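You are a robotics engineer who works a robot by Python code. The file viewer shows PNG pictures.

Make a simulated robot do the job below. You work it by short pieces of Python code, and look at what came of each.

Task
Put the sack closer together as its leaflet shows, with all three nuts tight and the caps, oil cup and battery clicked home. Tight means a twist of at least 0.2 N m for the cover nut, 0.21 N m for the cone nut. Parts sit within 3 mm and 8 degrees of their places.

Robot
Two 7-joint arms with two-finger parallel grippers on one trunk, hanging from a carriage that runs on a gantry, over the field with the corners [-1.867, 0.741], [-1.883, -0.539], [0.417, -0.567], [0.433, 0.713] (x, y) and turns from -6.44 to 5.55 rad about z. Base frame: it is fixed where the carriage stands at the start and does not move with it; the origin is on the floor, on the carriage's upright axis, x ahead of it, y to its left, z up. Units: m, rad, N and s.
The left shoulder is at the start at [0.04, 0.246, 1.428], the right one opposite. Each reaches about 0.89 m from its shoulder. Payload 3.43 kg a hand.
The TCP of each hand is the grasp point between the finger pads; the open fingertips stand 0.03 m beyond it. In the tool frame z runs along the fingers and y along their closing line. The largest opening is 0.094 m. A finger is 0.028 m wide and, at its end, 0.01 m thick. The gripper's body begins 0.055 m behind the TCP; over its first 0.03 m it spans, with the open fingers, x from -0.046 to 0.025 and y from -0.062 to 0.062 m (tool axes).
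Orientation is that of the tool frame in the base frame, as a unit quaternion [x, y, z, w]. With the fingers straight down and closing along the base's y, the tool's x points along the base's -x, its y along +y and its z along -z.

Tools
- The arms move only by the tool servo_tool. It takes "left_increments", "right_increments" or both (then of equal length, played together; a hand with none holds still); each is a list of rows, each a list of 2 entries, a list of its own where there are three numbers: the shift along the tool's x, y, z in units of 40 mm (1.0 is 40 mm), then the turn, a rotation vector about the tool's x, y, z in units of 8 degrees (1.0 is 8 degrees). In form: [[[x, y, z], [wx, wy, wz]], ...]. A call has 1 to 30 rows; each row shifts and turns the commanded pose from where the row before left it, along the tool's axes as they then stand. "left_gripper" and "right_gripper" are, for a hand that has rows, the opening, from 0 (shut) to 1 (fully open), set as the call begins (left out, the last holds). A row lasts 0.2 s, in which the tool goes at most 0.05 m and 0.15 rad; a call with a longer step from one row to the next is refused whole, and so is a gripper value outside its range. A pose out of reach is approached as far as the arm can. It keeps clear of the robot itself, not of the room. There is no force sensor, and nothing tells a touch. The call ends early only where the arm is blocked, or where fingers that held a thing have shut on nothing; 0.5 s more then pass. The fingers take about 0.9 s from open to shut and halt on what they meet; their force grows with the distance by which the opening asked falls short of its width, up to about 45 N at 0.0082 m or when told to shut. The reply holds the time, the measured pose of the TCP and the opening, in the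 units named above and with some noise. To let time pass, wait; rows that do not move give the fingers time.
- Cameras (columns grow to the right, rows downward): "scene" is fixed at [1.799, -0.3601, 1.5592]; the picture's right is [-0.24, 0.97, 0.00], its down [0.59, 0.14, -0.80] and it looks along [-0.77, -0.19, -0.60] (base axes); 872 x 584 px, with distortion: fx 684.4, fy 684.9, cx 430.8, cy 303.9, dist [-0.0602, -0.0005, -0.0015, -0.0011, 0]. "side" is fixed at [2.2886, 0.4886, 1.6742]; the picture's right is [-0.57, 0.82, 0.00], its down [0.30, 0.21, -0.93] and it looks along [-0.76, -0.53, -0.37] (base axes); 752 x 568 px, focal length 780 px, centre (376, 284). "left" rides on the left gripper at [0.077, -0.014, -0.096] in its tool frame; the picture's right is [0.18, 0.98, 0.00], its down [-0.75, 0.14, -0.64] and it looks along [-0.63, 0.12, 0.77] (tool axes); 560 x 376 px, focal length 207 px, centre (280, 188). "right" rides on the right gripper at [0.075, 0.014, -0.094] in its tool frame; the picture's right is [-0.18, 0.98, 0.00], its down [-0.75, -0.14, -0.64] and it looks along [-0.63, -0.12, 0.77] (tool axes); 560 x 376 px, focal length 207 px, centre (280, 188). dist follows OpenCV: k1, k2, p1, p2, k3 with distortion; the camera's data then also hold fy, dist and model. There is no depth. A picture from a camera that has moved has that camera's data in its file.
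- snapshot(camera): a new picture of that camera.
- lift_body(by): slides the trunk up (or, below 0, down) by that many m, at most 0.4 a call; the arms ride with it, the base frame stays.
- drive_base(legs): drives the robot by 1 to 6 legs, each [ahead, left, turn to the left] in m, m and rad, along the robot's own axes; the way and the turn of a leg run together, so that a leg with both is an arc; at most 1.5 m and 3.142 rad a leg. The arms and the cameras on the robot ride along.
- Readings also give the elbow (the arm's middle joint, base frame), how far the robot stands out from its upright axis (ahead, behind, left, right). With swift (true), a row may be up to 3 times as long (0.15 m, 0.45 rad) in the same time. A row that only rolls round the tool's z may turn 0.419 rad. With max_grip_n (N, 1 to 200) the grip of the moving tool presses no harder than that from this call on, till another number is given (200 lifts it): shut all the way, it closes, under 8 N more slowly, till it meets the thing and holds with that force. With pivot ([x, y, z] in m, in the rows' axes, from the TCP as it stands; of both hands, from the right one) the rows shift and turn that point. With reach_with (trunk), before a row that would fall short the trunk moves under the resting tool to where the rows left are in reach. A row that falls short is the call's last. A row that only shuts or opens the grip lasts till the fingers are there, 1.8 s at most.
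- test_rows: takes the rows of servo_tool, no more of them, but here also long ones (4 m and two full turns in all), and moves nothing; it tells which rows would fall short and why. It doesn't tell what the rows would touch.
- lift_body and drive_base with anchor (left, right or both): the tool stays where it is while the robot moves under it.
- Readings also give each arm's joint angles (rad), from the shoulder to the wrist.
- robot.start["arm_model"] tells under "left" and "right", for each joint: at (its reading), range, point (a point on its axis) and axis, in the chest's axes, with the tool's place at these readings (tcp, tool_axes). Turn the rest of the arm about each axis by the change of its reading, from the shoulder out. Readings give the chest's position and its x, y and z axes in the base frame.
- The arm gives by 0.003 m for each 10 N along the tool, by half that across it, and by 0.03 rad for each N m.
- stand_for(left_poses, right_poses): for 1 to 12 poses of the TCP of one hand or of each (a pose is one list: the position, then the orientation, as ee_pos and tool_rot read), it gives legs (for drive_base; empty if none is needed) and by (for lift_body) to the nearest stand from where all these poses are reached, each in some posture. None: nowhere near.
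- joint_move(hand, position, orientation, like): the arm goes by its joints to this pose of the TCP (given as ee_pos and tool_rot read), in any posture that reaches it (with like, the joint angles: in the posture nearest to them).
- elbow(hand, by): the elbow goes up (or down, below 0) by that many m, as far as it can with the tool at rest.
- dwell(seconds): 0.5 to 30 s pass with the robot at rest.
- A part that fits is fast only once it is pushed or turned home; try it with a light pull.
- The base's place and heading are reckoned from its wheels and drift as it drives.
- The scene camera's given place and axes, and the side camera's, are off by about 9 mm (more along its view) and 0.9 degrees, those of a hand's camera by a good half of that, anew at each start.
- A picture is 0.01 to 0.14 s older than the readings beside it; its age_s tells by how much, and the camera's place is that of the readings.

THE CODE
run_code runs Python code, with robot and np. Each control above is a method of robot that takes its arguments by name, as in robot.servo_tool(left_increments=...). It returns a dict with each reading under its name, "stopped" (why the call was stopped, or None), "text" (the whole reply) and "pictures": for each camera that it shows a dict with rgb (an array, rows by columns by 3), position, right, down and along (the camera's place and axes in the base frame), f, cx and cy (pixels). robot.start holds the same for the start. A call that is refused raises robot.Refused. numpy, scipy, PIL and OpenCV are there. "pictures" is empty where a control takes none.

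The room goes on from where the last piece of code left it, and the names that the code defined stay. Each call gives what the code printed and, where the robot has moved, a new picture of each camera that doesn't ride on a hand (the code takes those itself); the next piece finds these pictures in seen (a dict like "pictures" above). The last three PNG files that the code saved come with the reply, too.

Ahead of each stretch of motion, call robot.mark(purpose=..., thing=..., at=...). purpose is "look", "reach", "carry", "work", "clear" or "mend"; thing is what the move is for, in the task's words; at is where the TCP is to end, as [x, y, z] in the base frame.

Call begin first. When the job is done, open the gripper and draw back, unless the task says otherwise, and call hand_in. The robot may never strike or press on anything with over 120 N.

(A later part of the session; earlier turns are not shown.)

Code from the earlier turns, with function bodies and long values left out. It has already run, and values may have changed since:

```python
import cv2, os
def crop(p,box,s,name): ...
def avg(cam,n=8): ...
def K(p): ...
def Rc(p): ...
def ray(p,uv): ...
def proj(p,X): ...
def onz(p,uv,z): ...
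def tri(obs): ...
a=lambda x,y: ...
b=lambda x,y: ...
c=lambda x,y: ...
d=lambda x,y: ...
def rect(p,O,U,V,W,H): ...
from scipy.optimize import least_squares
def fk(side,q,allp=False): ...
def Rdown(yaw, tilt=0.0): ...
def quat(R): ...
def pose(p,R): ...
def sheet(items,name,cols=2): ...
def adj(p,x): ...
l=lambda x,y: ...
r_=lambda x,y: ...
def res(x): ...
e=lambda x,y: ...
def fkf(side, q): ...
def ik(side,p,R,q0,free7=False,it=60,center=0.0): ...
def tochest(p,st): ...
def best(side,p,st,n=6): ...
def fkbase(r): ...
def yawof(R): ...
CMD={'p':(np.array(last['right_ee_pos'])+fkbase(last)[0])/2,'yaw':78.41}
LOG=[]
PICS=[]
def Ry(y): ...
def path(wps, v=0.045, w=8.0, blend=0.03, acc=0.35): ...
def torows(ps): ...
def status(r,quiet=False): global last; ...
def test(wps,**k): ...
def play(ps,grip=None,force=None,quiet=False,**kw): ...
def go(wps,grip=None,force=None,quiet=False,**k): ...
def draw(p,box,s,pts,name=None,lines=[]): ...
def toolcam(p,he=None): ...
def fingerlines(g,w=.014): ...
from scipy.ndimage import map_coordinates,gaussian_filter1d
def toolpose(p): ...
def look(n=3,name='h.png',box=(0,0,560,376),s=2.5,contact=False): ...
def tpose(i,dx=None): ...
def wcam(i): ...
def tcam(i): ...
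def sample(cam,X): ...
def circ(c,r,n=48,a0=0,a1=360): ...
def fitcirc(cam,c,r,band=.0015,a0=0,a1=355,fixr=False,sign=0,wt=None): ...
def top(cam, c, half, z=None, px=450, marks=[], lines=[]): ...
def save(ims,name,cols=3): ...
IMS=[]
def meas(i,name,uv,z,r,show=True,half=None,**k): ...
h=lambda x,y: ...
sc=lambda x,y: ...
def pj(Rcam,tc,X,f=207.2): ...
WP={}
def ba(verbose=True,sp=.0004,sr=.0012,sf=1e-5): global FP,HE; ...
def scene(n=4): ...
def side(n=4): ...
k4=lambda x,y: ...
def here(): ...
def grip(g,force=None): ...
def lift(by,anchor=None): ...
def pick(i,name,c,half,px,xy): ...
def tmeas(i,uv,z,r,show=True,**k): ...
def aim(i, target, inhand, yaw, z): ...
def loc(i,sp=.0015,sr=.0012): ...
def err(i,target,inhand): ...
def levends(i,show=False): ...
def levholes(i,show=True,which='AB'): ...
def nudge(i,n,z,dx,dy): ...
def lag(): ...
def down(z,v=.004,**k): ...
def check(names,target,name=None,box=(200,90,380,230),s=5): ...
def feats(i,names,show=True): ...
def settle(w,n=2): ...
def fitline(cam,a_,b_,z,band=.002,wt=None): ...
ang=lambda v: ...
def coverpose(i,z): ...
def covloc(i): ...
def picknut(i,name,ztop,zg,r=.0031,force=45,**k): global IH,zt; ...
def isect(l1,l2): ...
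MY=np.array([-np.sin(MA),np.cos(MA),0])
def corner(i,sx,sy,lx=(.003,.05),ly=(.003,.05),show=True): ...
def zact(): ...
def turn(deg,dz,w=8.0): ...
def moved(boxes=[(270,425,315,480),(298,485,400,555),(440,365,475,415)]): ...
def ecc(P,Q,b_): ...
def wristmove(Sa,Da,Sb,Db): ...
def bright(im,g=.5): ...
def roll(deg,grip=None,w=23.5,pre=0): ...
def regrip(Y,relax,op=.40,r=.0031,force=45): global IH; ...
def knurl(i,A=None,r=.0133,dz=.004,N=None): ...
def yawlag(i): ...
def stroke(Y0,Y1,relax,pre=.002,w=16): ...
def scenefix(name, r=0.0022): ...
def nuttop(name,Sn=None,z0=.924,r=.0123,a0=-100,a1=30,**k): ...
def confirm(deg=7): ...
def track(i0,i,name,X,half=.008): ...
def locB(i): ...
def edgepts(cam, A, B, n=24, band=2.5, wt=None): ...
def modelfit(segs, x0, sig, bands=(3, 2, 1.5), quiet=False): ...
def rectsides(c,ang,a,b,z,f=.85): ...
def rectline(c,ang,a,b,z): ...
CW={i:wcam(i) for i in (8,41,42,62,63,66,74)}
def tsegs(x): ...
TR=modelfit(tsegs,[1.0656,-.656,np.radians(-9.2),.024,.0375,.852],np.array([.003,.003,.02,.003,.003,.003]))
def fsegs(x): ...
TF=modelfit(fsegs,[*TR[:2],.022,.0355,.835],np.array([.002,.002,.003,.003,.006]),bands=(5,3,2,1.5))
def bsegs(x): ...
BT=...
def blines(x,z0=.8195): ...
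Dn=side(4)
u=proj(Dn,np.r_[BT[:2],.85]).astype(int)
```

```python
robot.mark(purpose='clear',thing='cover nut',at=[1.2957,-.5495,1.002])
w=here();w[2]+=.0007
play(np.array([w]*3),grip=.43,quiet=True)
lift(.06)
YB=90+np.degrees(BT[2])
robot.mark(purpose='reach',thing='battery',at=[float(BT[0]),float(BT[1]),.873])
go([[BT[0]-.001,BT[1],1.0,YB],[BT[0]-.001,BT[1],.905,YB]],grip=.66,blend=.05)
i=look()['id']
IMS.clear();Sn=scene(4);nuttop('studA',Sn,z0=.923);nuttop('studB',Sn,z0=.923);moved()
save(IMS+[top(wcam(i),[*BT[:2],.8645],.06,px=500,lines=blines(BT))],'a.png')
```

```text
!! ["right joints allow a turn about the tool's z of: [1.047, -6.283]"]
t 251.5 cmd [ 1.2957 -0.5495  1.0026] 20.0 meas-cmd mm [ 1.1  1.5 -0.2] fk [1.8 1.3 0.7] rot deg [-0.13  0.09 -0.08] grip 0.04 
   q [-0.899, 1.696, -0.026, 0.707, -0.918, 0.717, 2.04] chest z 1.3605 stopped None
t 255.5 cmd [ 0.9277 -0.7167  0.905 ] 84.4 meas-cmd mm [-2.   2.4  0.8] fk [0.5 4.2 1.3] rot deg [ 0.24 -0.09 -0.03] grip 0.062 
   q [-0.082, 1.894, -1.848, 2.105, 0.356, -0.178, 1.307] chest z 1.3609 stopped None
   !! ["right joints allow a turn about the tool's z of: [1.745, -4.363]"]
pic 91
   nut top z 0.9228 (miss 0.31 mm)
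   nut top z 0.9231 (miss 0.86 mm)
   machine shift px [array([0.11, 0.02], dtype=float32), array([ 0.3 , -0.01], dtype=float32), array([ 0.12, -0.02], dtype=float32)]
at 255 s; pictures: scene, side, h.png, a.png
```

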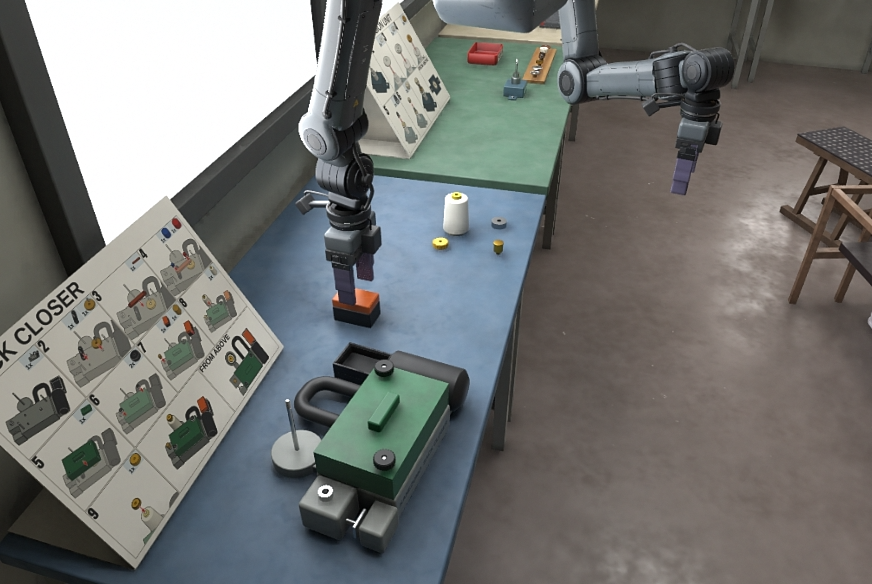

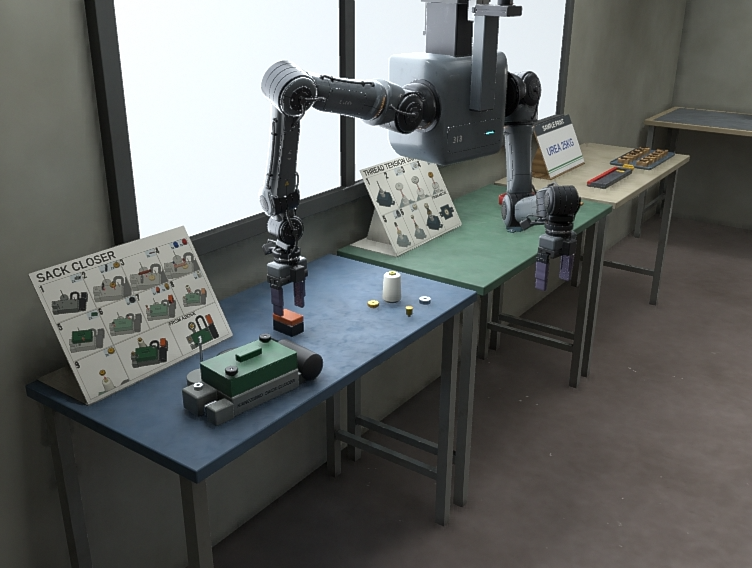

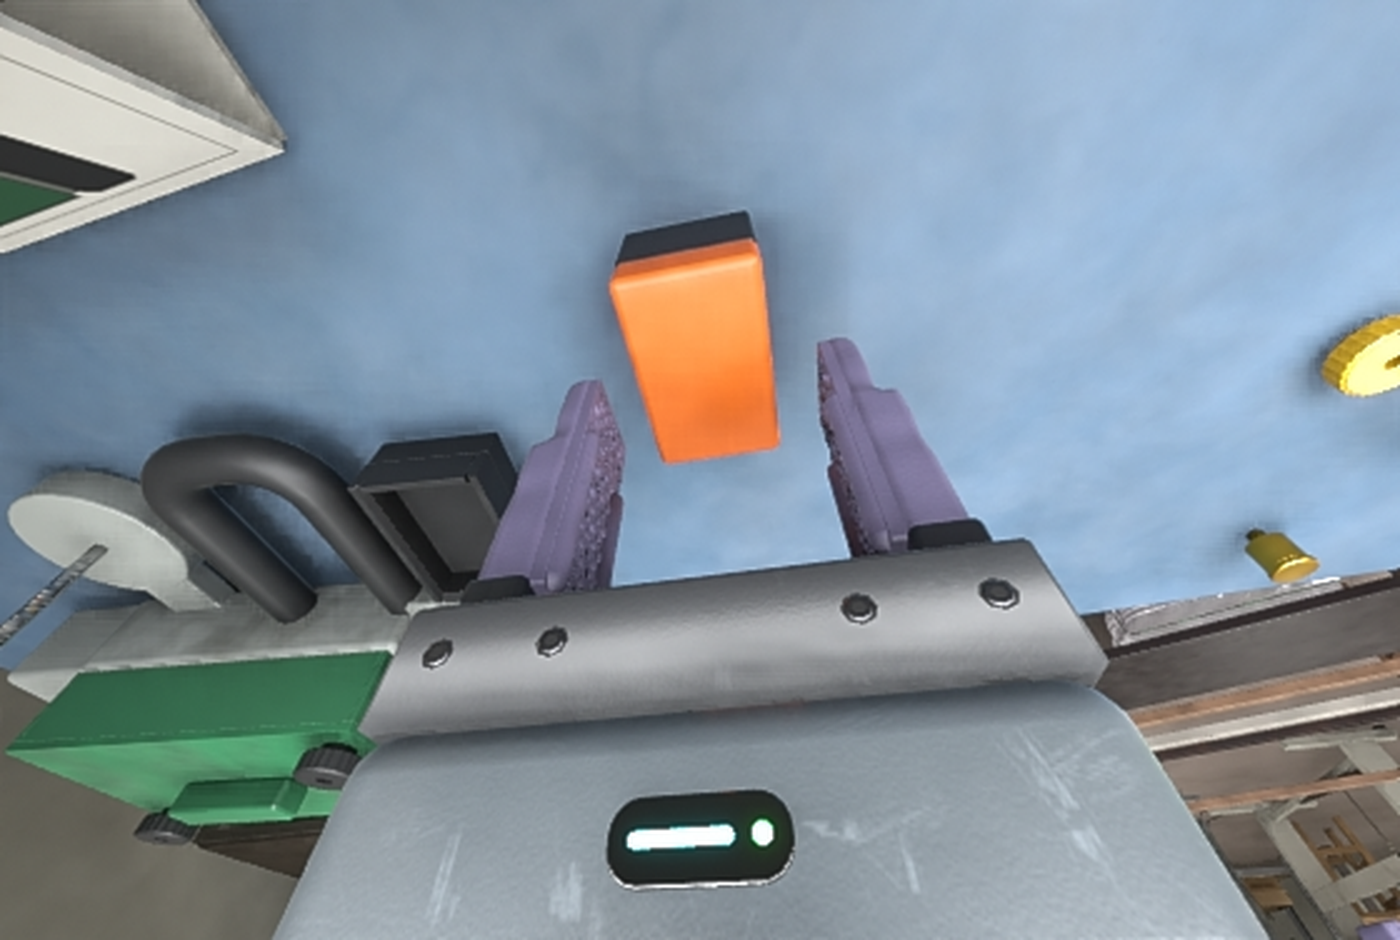

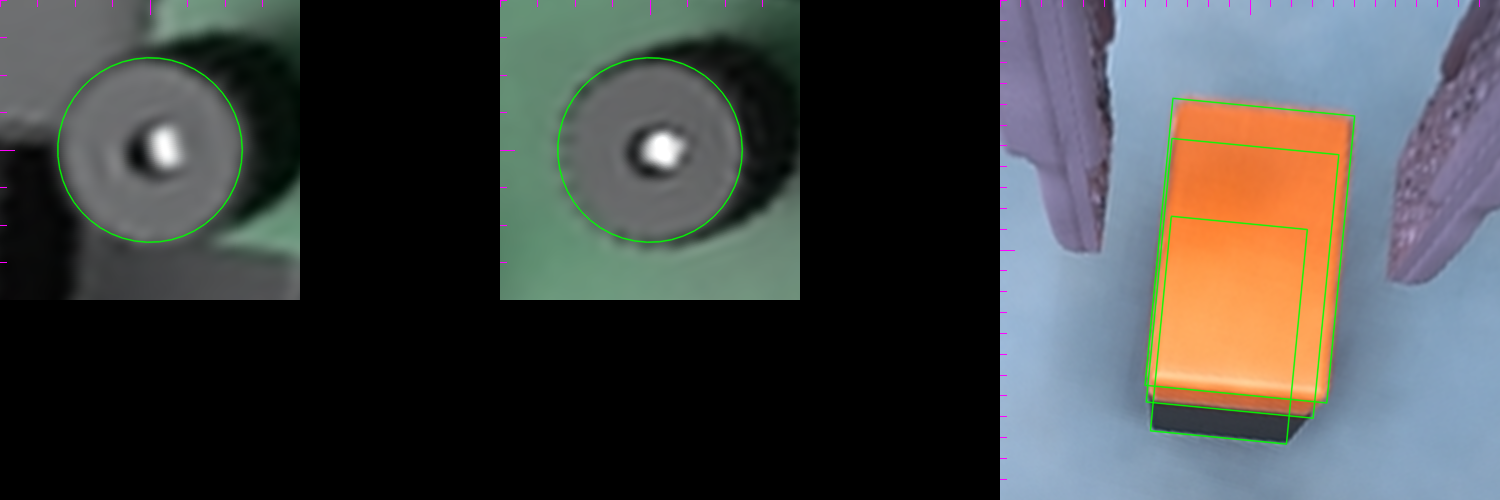

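```python
def batfit(i,x0,sz=.0006,low=True):
    cam=wcam(i)
    def sg(x):
        dz=x[3]-.8195
        lo=rectsides(x[:2],x[2],BT[3],BT[4],x[3]);mi=rectsides(x[:2],x[2],BT[5],BT[6],BT[8]+dz);hi=rectsides(x[:2],x[2],BT[5],BT[6],BT[7]+dz)
        o=[(cam,*mi['-y'],[1,0,-1])]+([(cam,*lo['-y'],[-1,-1,-1])] if low else [])+[(cam,*hi['+y'],[1,0,-1])]
        for k in('+x','-x'):
            A,B=hi[k]; o+=[(cam,A,A+(B-A)*.22,[1,0,-1]),(cam,A+(B-A)*.78,B,[1,0,-1])]
        return o
    return modelfit(sg,x0,np.array([.003,.003,.02,sz]))
b=batfit(91,[*BT[:3],.8195])
w=aim(91,b[:2],np.array([0,-.0002,.02]),90+np.degrees(b[2]),.872); print(w)
robot.mark(purpose='reach',thing='battery',at=[float(x) for x in w[:3]])
go([w],v=.018)
j=look(name=None)['id']; b=batfit(j,b); t,R=tpose(j); A=R.T@(np.r_[b[:2],.855]-t); print(A, yawof(R)-90-np.degrees(b[2]))
save([top(wcam(j),[*BT[:2],.8645],.06,px=500,lines=blines(b,b[3])),draw(PICS[j],(150,20,410,260),2,[])],'a.png')
```

```text
fit [ 0.9291 -0.7158 -0.1006  0.8182] res px [0.29, -0.34, -0.14, -0.07, 0.4, 0.37, -0.02]
[np.float64(0.9297137669945841), np.float64(-0.7191704771581762), 0.872, np.float64(84.30753045867424)]
t 256.7 cmd [ 0.9297 -0.7192  0.872 ] 84.3 meas-cmd mm [1.4 2.4 1.8] fk [2.9 2.  2.4] rot deg [ 0.24 -0.09  0.02] grip 0.062 
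   q [-0.072, 1.798, -1.847, 2.014, 0.351, -0.192, 1.333] chest z 1.3609 stopped None
   !! ["right joints allow a turn about the tool's z of: [1.745, -4.363]"]
pic 92
fit [ 0.93   -0.7158 -0.1007  0.8185] res px [0.33, -0.56, -0.27, -0.01, 0.44, 0.4, -0.04]
[-0.0009  0.002   0.0191] 0.06867161482805972
at 257 s; pictures: scene, side, a.png
```

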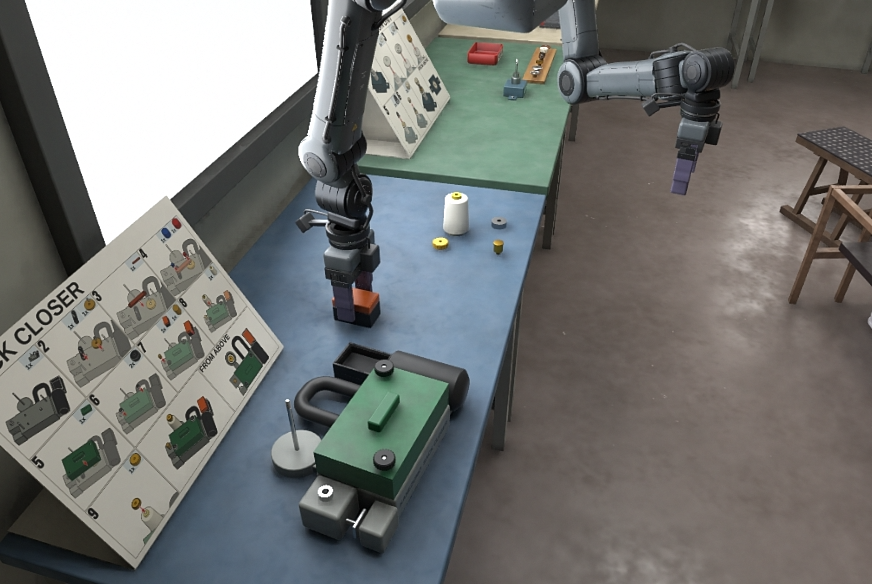

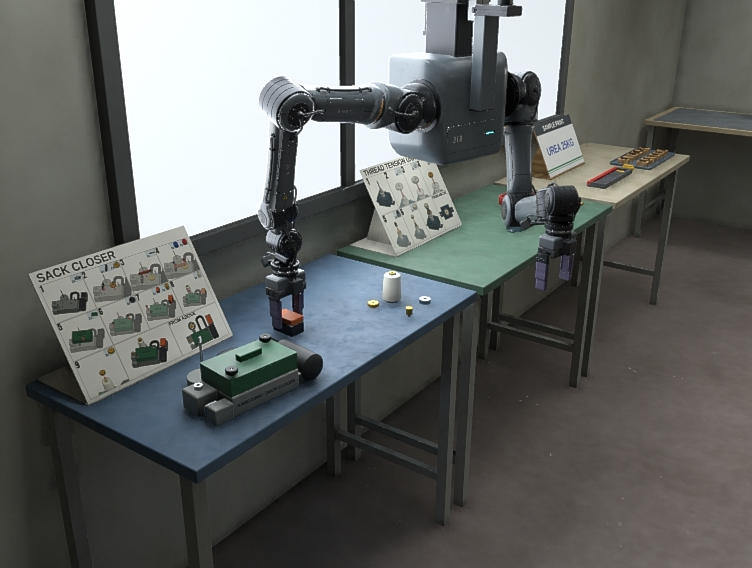

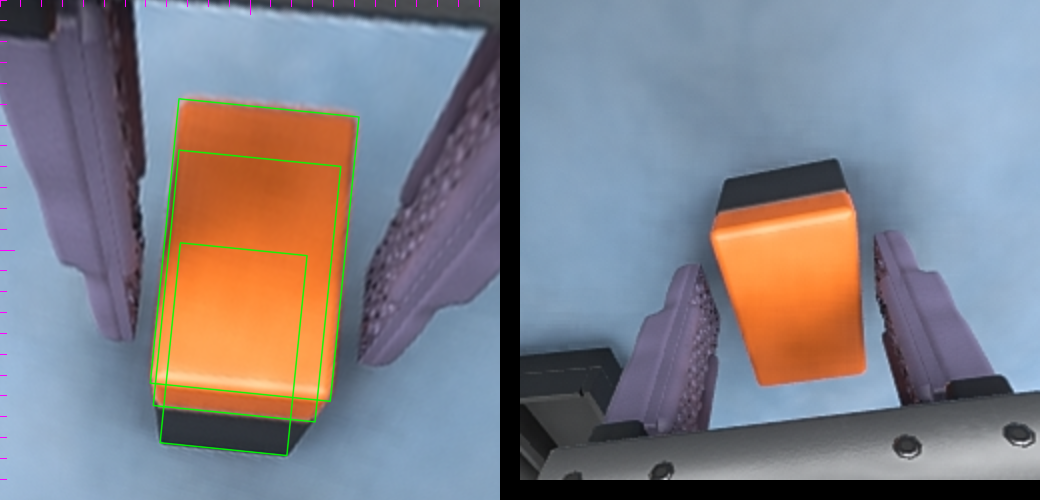

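```python
d_=Ry(CMD['yaw'])@[0,.0014,0]; w=here(); w[0]+=d_[0];w[1]+=d_[1];w[2]-=.0005
play(np.array([w]*5),grip=0,force=45)
j=look(name=None)['id']; b=batfit(j,b); t,R=tpose(j); IH=R.T@(np.r_[b[:2],b[3]]-t); dY=yawof(R)-90-np.degrees(b[2]); print(IH,dY)
assert .040<LOG[-1]['g']<.046
TC=np.array([1.0655,-.6558]); YT=90+np.degrees(TR[2])+dY
w=aim(j,TC,IH,YT,.914); print(w)
robot.mark(purpose='carry',thing='battery',at=[float(w[0]),float(w[1]),.892])
p0=here()
go([[p0[0],p0[1],.94,p0[3]],[w[0],w[1],.94,w[3]],w],blend=.022,v=.035)
i=look()['id']; t,R=tpose(i); X=t+R@IH; b2=batfit(i,[*X[:2],np.radians(yawof(R)-90-dY),X[2]],sz=.0002,low=False); print(X)
save([top(wcam(i),[*TC,.853],.07,px=800,lines=[rectline(TR[:2],*TR[2:])]),top(wcam(i),[*TC,.853],.07,px=800,lines=blines(b2,b2[3]))],'a.png')
```

```text
t 257.8 cmd [ 0.9283 -0.719   0.8715] 84.3 meas-cmd mm [1.7 0.7 1.1] fk [2.7 2.5 2.4] rot deg [0.25 0.07 0.02] grip 0.0434 
   q [-0.073, 1.796, -1.847, 2.016, 0.354, -0.194, 1.332] chest z 1.3608 stopped None
   !! ["right joints allow a turn about the tool's z of: [1.745, -4.363]"]
pic 93
fit [ 0.9307 -0.7161 -0.1036  0.8178] res px [0.28, -0.55, -0.29, -0.01, 0.69, 0.76, -0.05]
[-0.0011 -0.      0.0554] 0.2644679833987551
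[np.float64(1.063015759567166), np.float64(-0.6587037183359576), 0.914, np.float64(81.09748569739426)]
t 260.1 cmd [ 1.063  -0.6587  0.914 ] 81.1 meas-cmd mm [0.7 0.6 2.7] fk [2.4 1.2 2.8] rot deg [ 0.16 -0.01 -0.02] grip 0.0434 
   q [-0.061, 1.957, -1.571, 1.813, 0.065, 0.143, 1.534] chest z 1.3609 stopped None
   !! ["right joints allow a turn about the tool's z of: [1.571, -4.887]"]
pic 94
fit [ 1.0649 -0.6563 -0.1603  0.8614] res px [-0.18, -0.38, -0.01, 0.49, 0.78, -0.08]
[ 1.0648 -0.6566  0.8613]
at 260 s; pictures: scene, side, h.png, a.png
```

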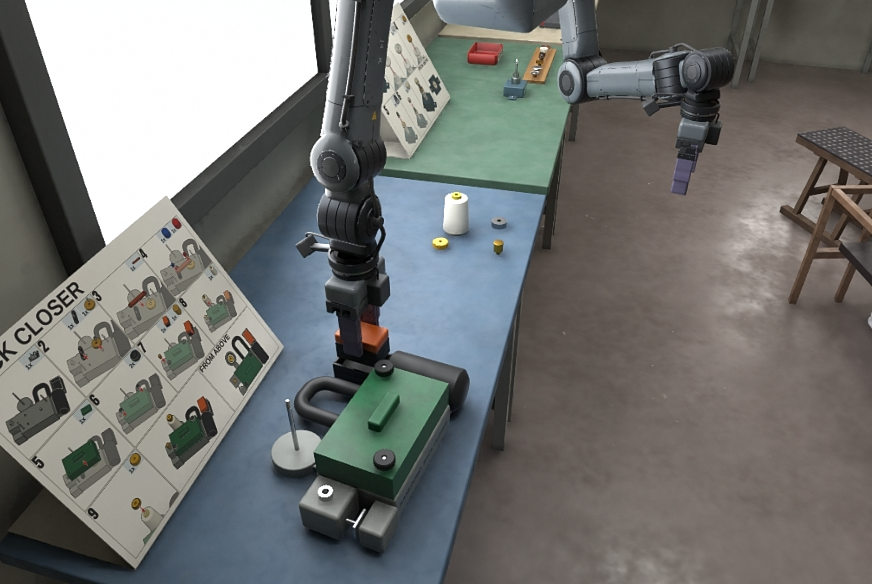

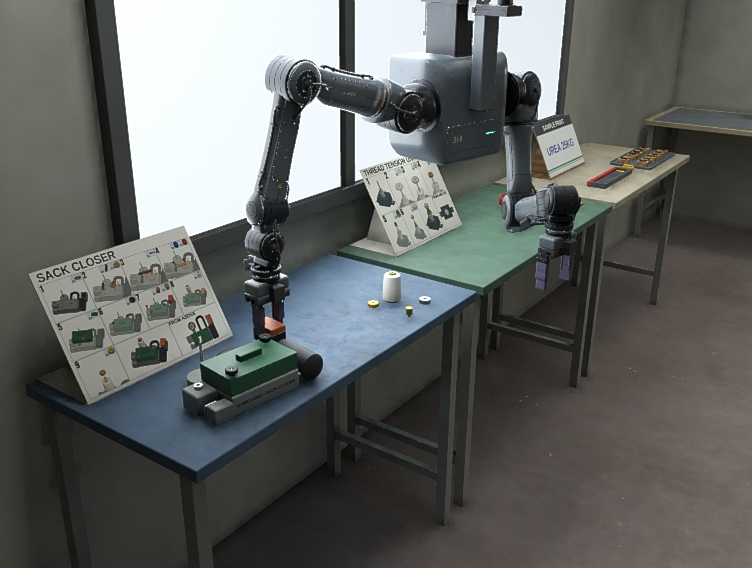

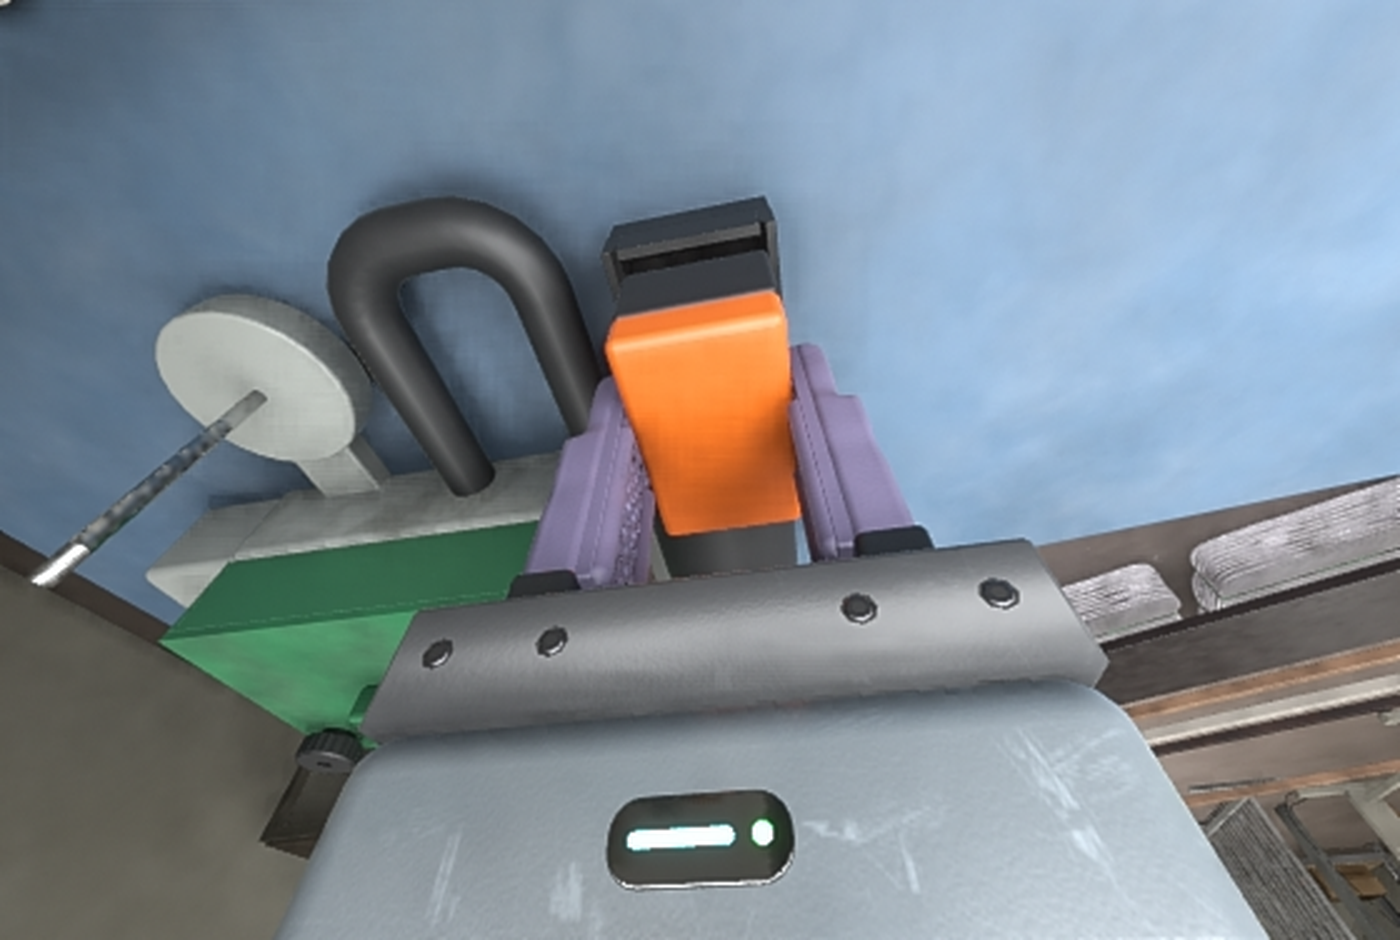

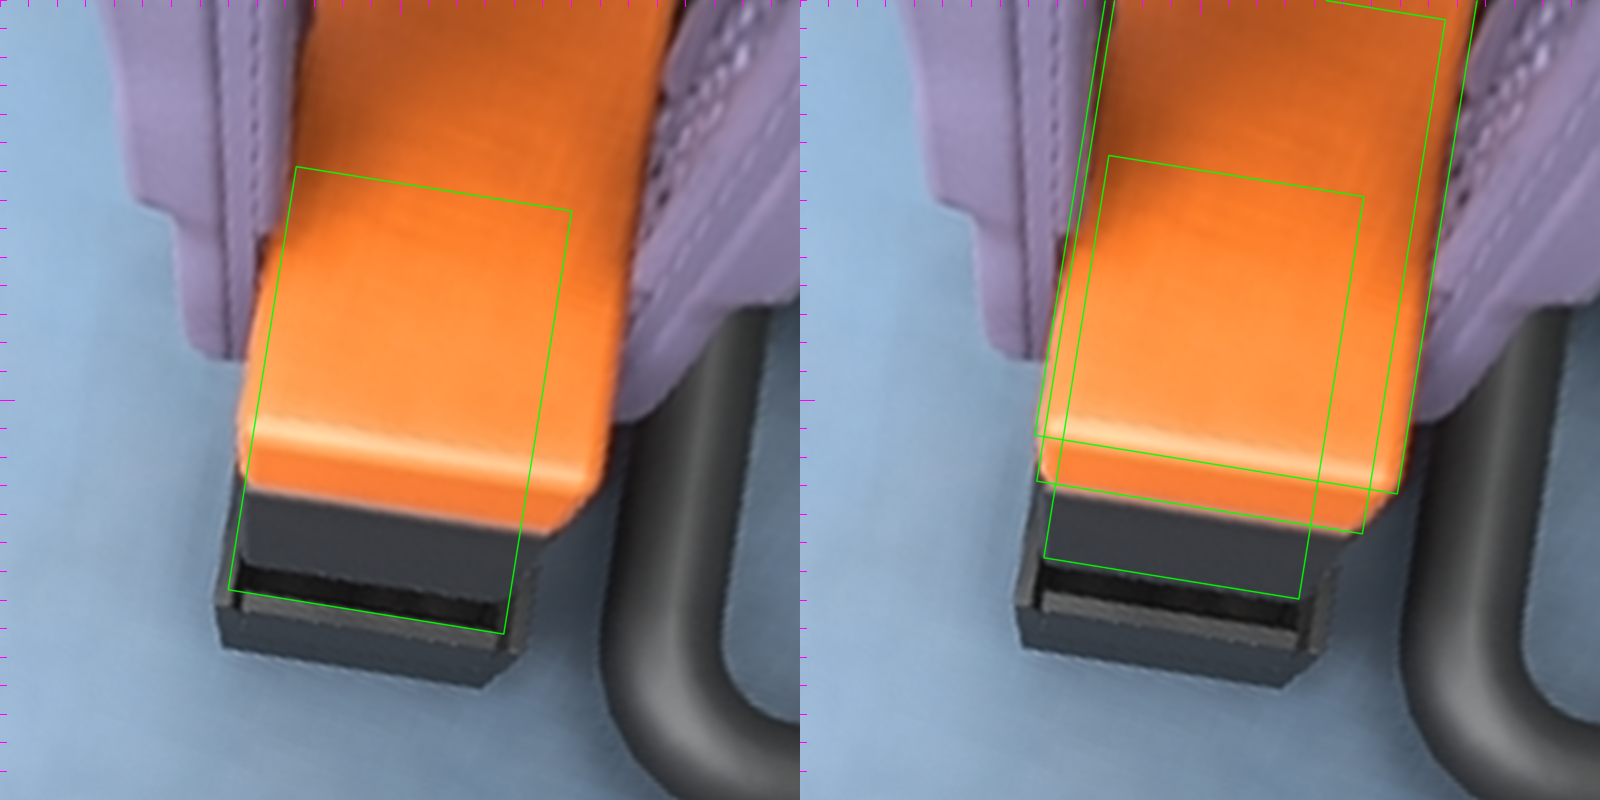

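```python
def batcheck(name='a.png'):
    i=look(name=None,contact=True)['id']; cam=wcam(i); t,R=tpose(i); X=t+R@IH; b2=batfit(i,[*X[:2],np.radians(yawof(R)-90-dY),X[2]],sz=.002,low=False)
    def sg(x):
        s=rectsides(x[:2],TR[2],TR[3],TR[4],TR[5]); o=rectsides(x[:2],TR[2],TR[3]+.0027,TR[4]+.0027,TR[5],1)
        return [(cam,*s['-y'],[-1,-1,-1]),(cam,o['-x'][1]+MY*.012,o['-x'][1]+MY*.002,[-1,-1,-1]),(cam,o['+x'][0]+MY*.002,o['+x'][0]+MY*.012,[-1,-1,-1])]
    c_=modelfit(sg,TC,np.array([.003,.003]))
    print('battery - tray mm',np.round((b2[:2]-c_)*1e3,2),'bottom z %.4f (rigid %.4f) lag %.1f'%(b2[3],X[2],lag()*1e3))
    Sn=scene(3);Dn=side(3);u=proj(Sn,np.r_[TC,.87]).astype(int);v=proj(Dn,np.r_[TC,.88]).astype(int)
    save([bright(draw(PICS[i],(220,60,340,180),5,[])),bright(draw(Sn,(u[0]-50,u[1]-50,u[0]+50,u[1]+50),6,[])),bright(draw(Dn,(v[0]-37,v[1]-37,v[0]+38,v[1]+38),8,[]))],name)
    return b2[:2]-c_
w=here();go([[w[0]+.0008,w[1]+.0006,.908,w[3]]],v=.008); e_=batcheck()
```

```text
t 261.2 cmd [ 1.0638 -0.6581  0.908 ] 81.1 meas-cmd mm [2.1 3.  2.2] fk [1.6 3.3 1.6] rot deg [ 0.16 -0.01 -0.02] grip 0.0434 
   q [-0.059, 1.937, -1.564, 1.798, 0.058, 0.141, 1.534] chest z 1.3608 stopped None
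   !! ["right joints allow a turn about the tool's z of: [1.571, -4.887]"]
pic 95
fit [ 1.0659 -0.6535 -0.1617  0.8546] res px [-0.16, -0.26, -0.03, 0.45, 0.65, -0.11]
fit [ 1.066  -0.6548] res px [0.02, -0.38, -0.87]
battery - tray mm [-0.12  1.31] bottom z 0.8546 (rigid 0.8545) lag 1.9
at 261 s; pictures: scene, side, a.png
```

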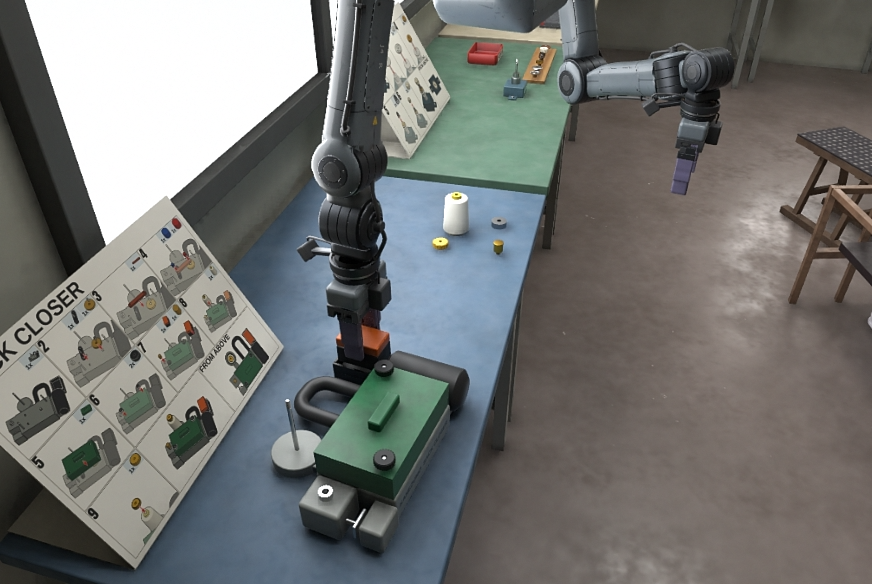

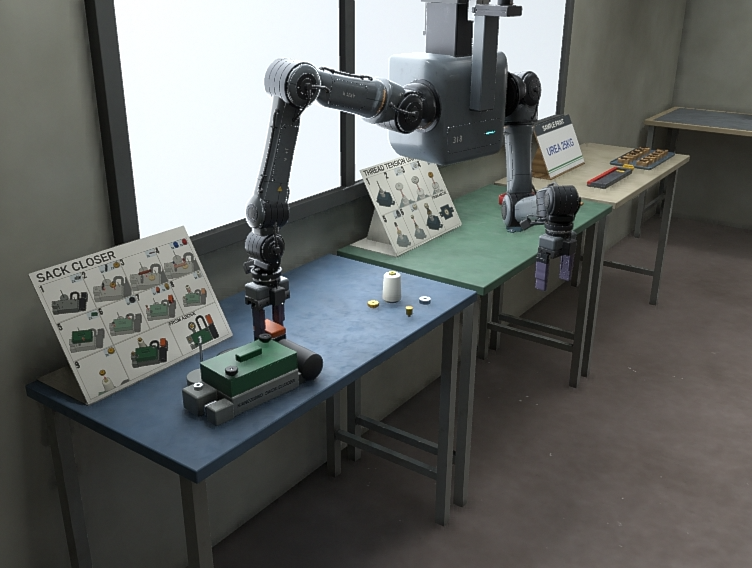

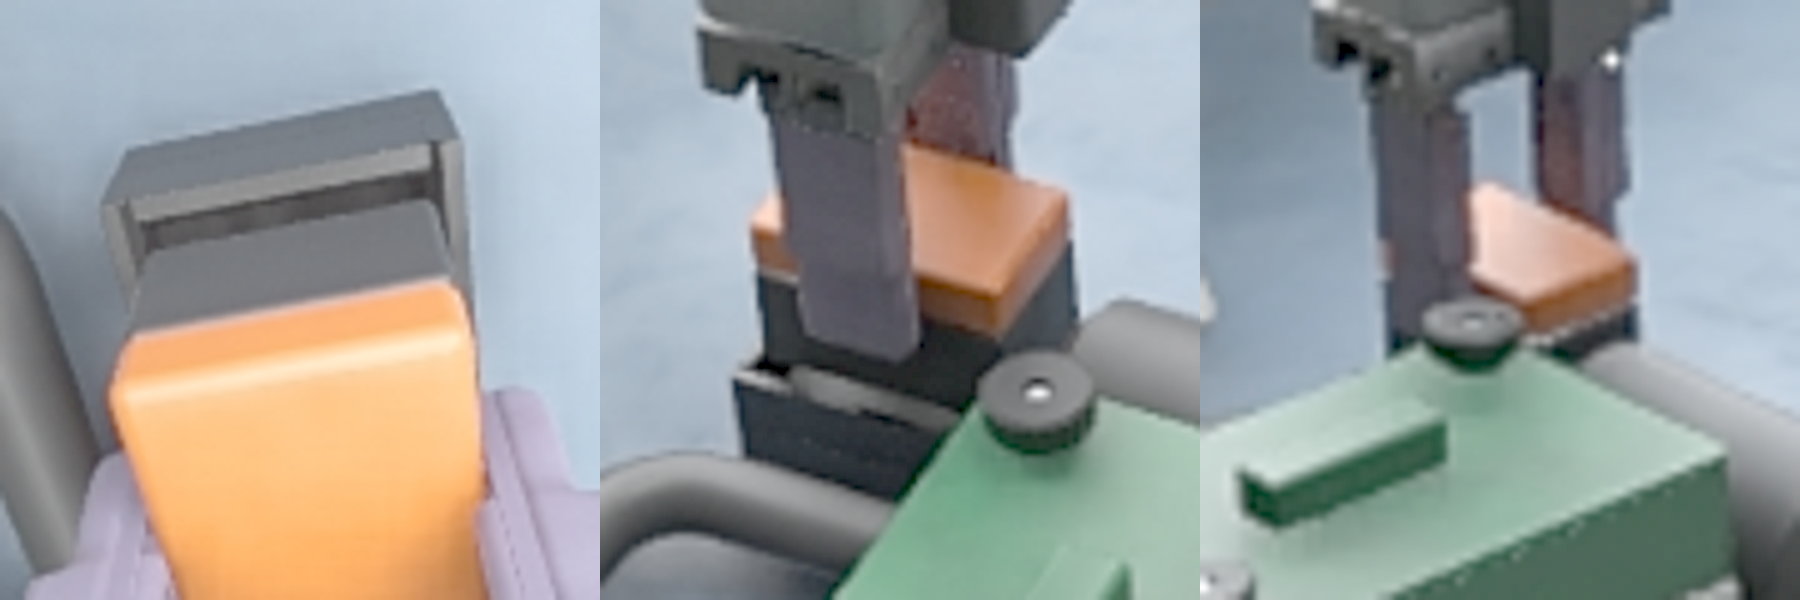

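```python
w=here();go([[w[0],w[1]-.0009,.906,w[3]],[w[0],w[1]-.0009,.898,w[3]]],v=.004,blend=.001); e_=batcheck(); moved()
```

```text
t 262.5 cmd [ 1.0638 -0.659   0.898 ] 81.1 meas-cmd mm [1.2 2.5 3.1] fk [1.6 2.7 1.9] rot deg [ 0.24 -0.1  -0.02] grip 0.0434 
   q [-0.059, 1.909, -1.566, 1.777, 0.059, 0.133, 1.534] chest z 1.3608 stopped None
   !! ["right joints allow a turn about the tool's z of: [1.571, -4.887]"]
pic 96
fit [ 1.0655 -0.6549 -0.1628  0.8452] res px [-0.2, -0.41, 0.02, 0.45, 0.63, -0.01]
fit [ 1.0658 -0.6548] res px [-0.01, -0.55, -0.91]
battery - tray mm [-0.24 -0.06] bottom z 0.8452 (rigid 0.8451) lag 2.5
   machine shift px [array([0.12, 0.02], dtype=float32), array([ 0.3 , -0.03], dtype=float32), array([0.05, 0.01], dtype=float32)]
at 263 s; pictures: scene, side, a.png
```

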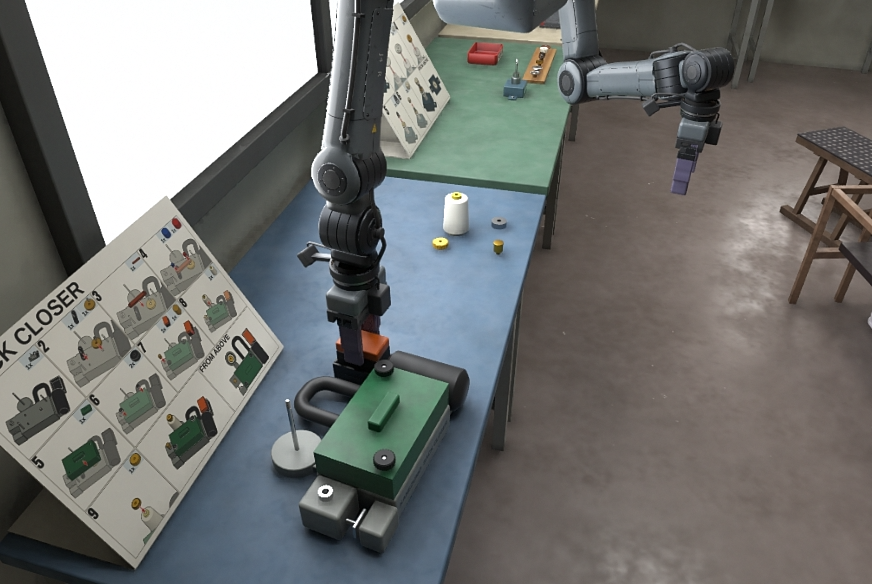

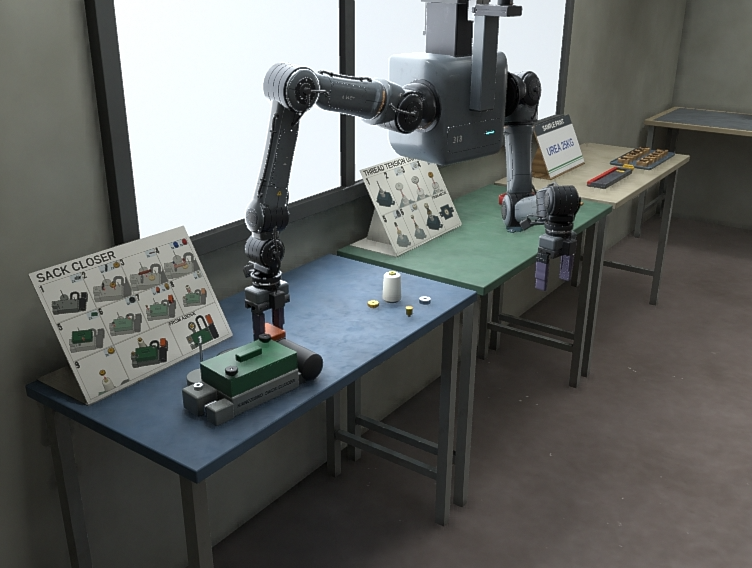

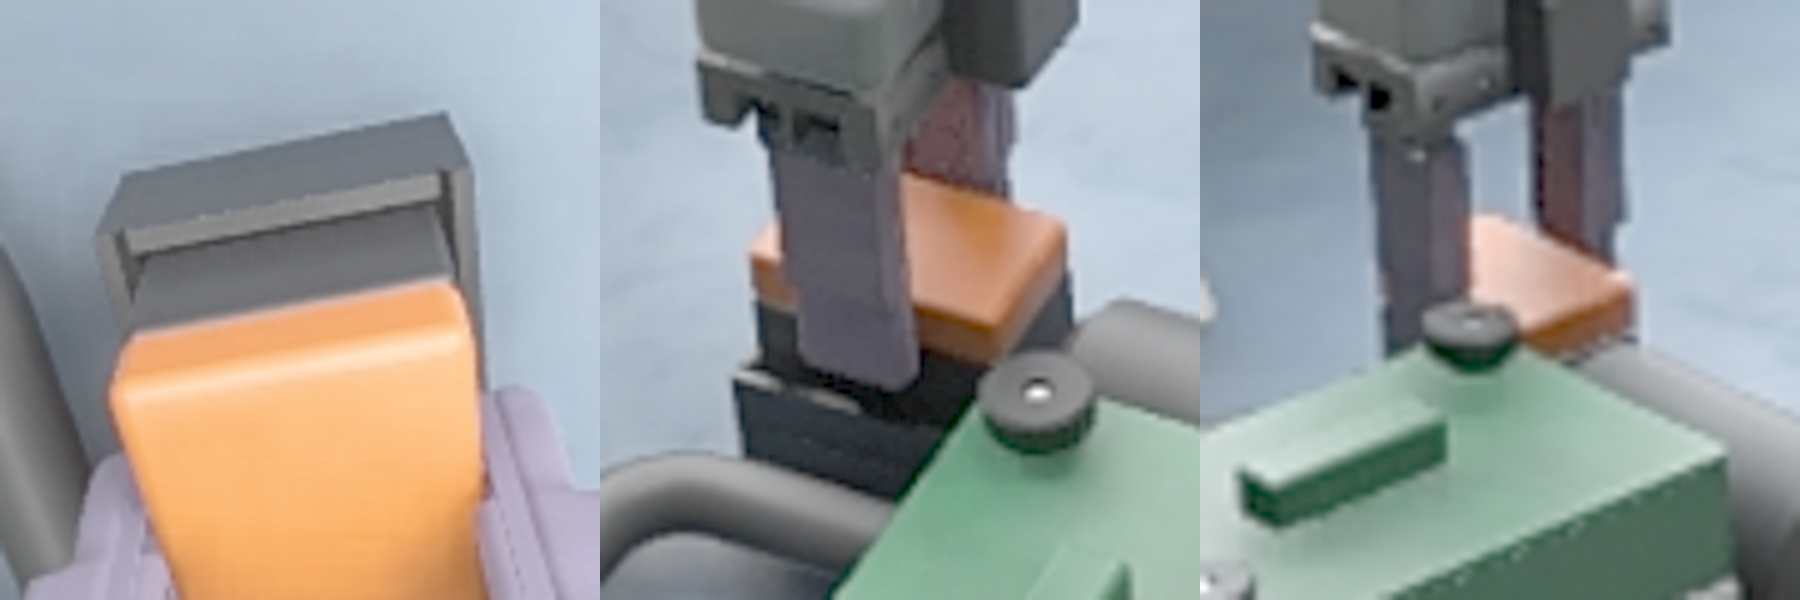

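```python
robot.mark(purpose='work',thing='battery',at=[float(CMD['p'][0]),float(CMD['p'][1]),.891])
down(.883,v=.003); e_=batcheck(); moved()
```

```text
t 264.0 cmd [ 1.0638 -0.659   0.883 ] 81.1 meas-cmd mm [0.5 2.7 8.4] fk [0.2 1.2 8.6] rot deg [ 0.32 -0.03 -0.02] grip 0.0434 
   q [-0.059, 1.883, -1.566, 1.758, 0.059, 0.127, 1.532] chest z 1.3612 stopped None
   !! ["right joints allow a turn about the tool's z of: [1.571, -4.712]"]
pic 97
fit [ 1.0645 -0.6555 -0.1616  0.8363] res px [-0.24, -0.43, 0.04, 0.51, 0.62, 0.0]
fit [ 1.0643 -0.6559] res px [0.03, -0.5, -0.77]
battery - tray mm [0.16 0.37] bottom z 0.8363 (rigid 0.8361) lag 8.5
   machine shift px [array([0.14, 0.03], dtype=float32), array([ 0.29, -0.02], dtype=float32), array([0.07, 0.02], dtype=float32)]
at 264 s; pictures: scene, side, a.png
```

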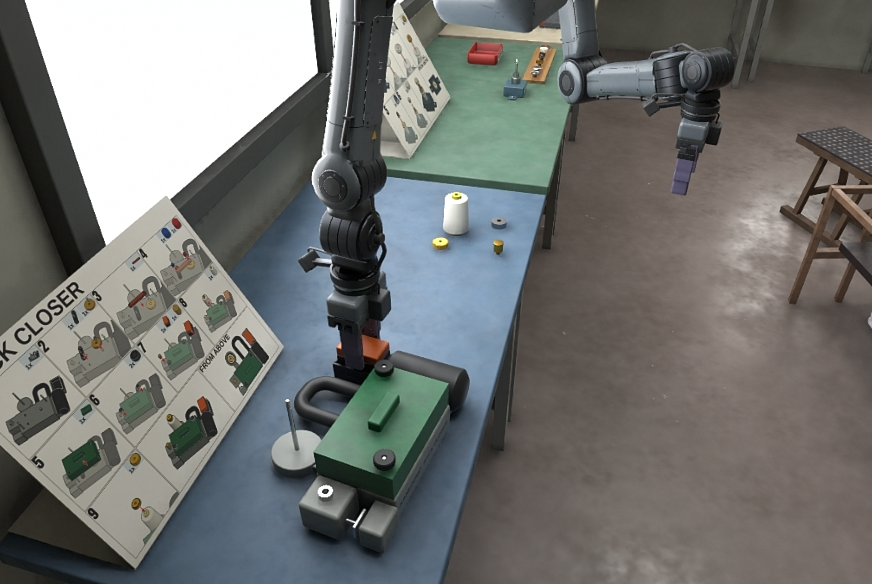

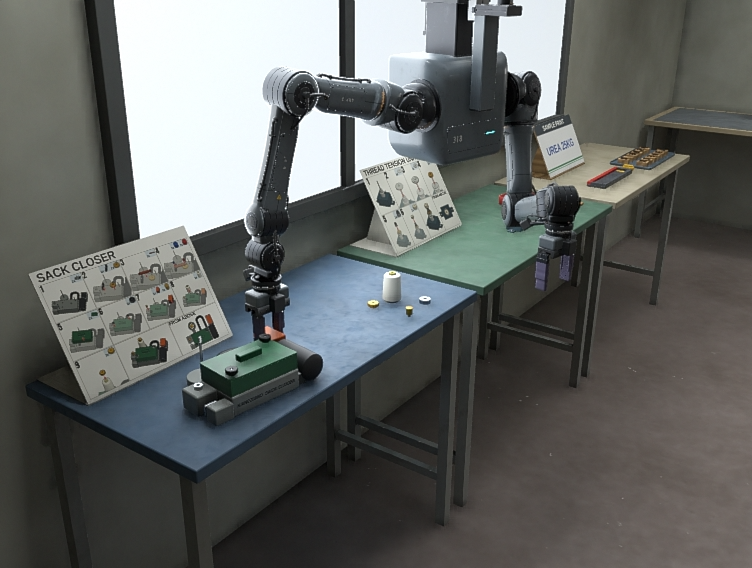

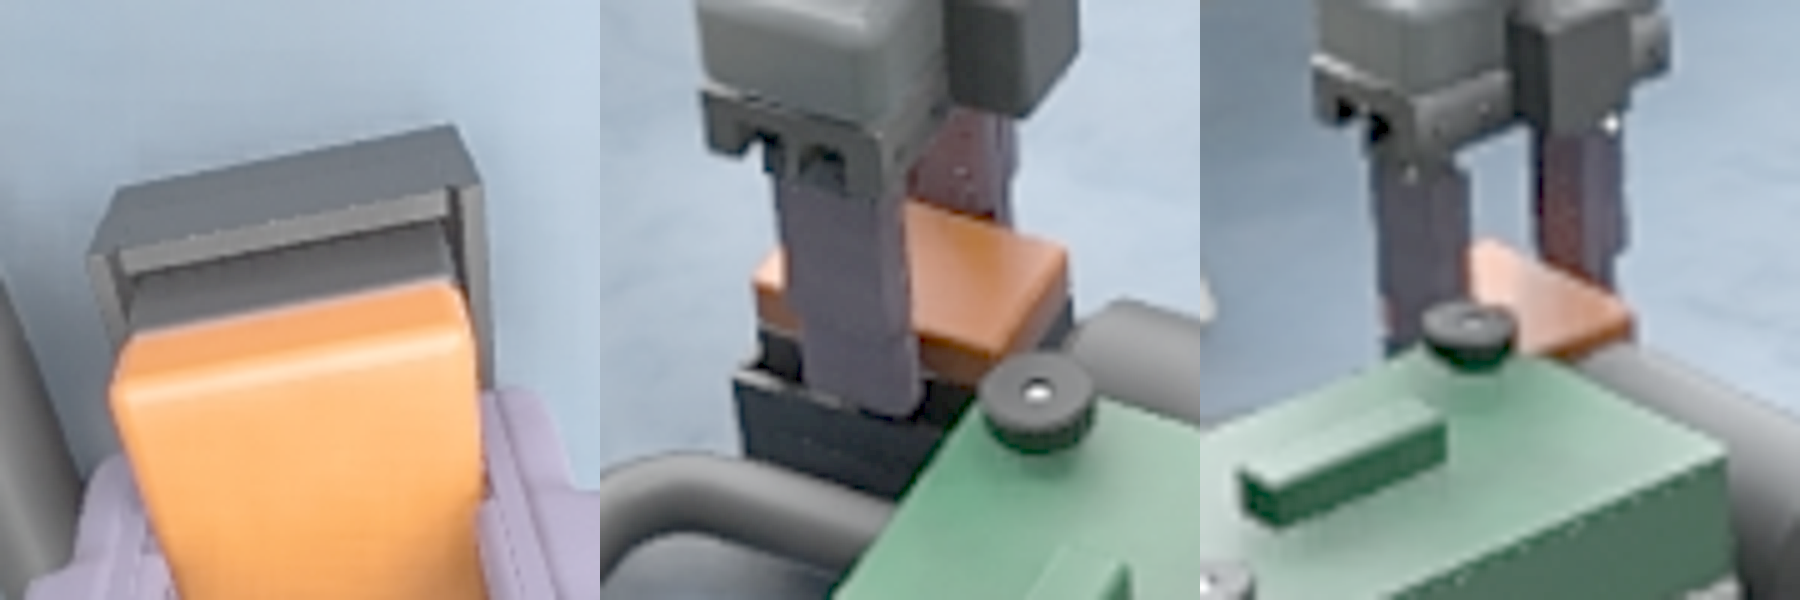

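```python
def shift(A,B,b_):
    A,B=[cv2.cvtColor(x['rgb'][b_[1]:b_[3],b_[0]:b_[2]],cv2.COLOR_RGB2GRAY).astype(np.float32) for x in (A,B)]
    return np.round(cv2.findTransformECC(A,B,np.eye(2,3,dtype=np.float32),cv2.MOTION_TRANSLATION,(3,100,1e-6),None,1)[1][:,2],2)
Sb=scene(5)
down(.8922,v=.003); e_=batcheck(); moved(); Sc=scene(5)
print('battery px',shift(Sb,Sc,(370,336,394,358)),'1 mm =',proj(Sb,np.r_[TC,.884])-proj(Sb,np.r_[TC,.883]),'tray in hand cam',shift(PICS[97],PICS[98],(232,78,322,104)))
```

```text
t 265.1 cmd [ 1.0638 -0.659   0.8922] 81.1 meas-cmd mm [ 0.5  2.7 -0.8] fk [ 1.1  2.4 -0.8] rot deg [ 0.24 -0.1  -0.02] grip 0.0434 
   q [-0.058, 1.887, -1.566, 1.758, 0.058, 0.127, 1.532] chest z 1.3599 stopped None
   !! ["right joints allow a turn about the tool's z of: [1.571, -4.712]"]
pic 98
fit [ 1.0649 -0.655  -0.1612  0.8362] res px [-0.25, -0.47, 0.06, 0.39, 0.68, 0.0]
fit [ 1.0649 -0.6554] res px [0.03, -0.52, -0.76]
battery - tray mm [0.05 0.35] bottom z 0.8362 (rigid 0.8360) lag -0.8
   machine shift px [array([0.15, 0.  ], dtype=float32), array([ 0.29, -0.02], dtype=float32), array([0.04, 0.03], dtype=float32)]
battery px [ 0.01 -0.02] 1 mm = [-0.0456 -0.5043] tray in hand cam [-0.03  0.01]
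at 265 s; pictures: scene, side, a.png
```

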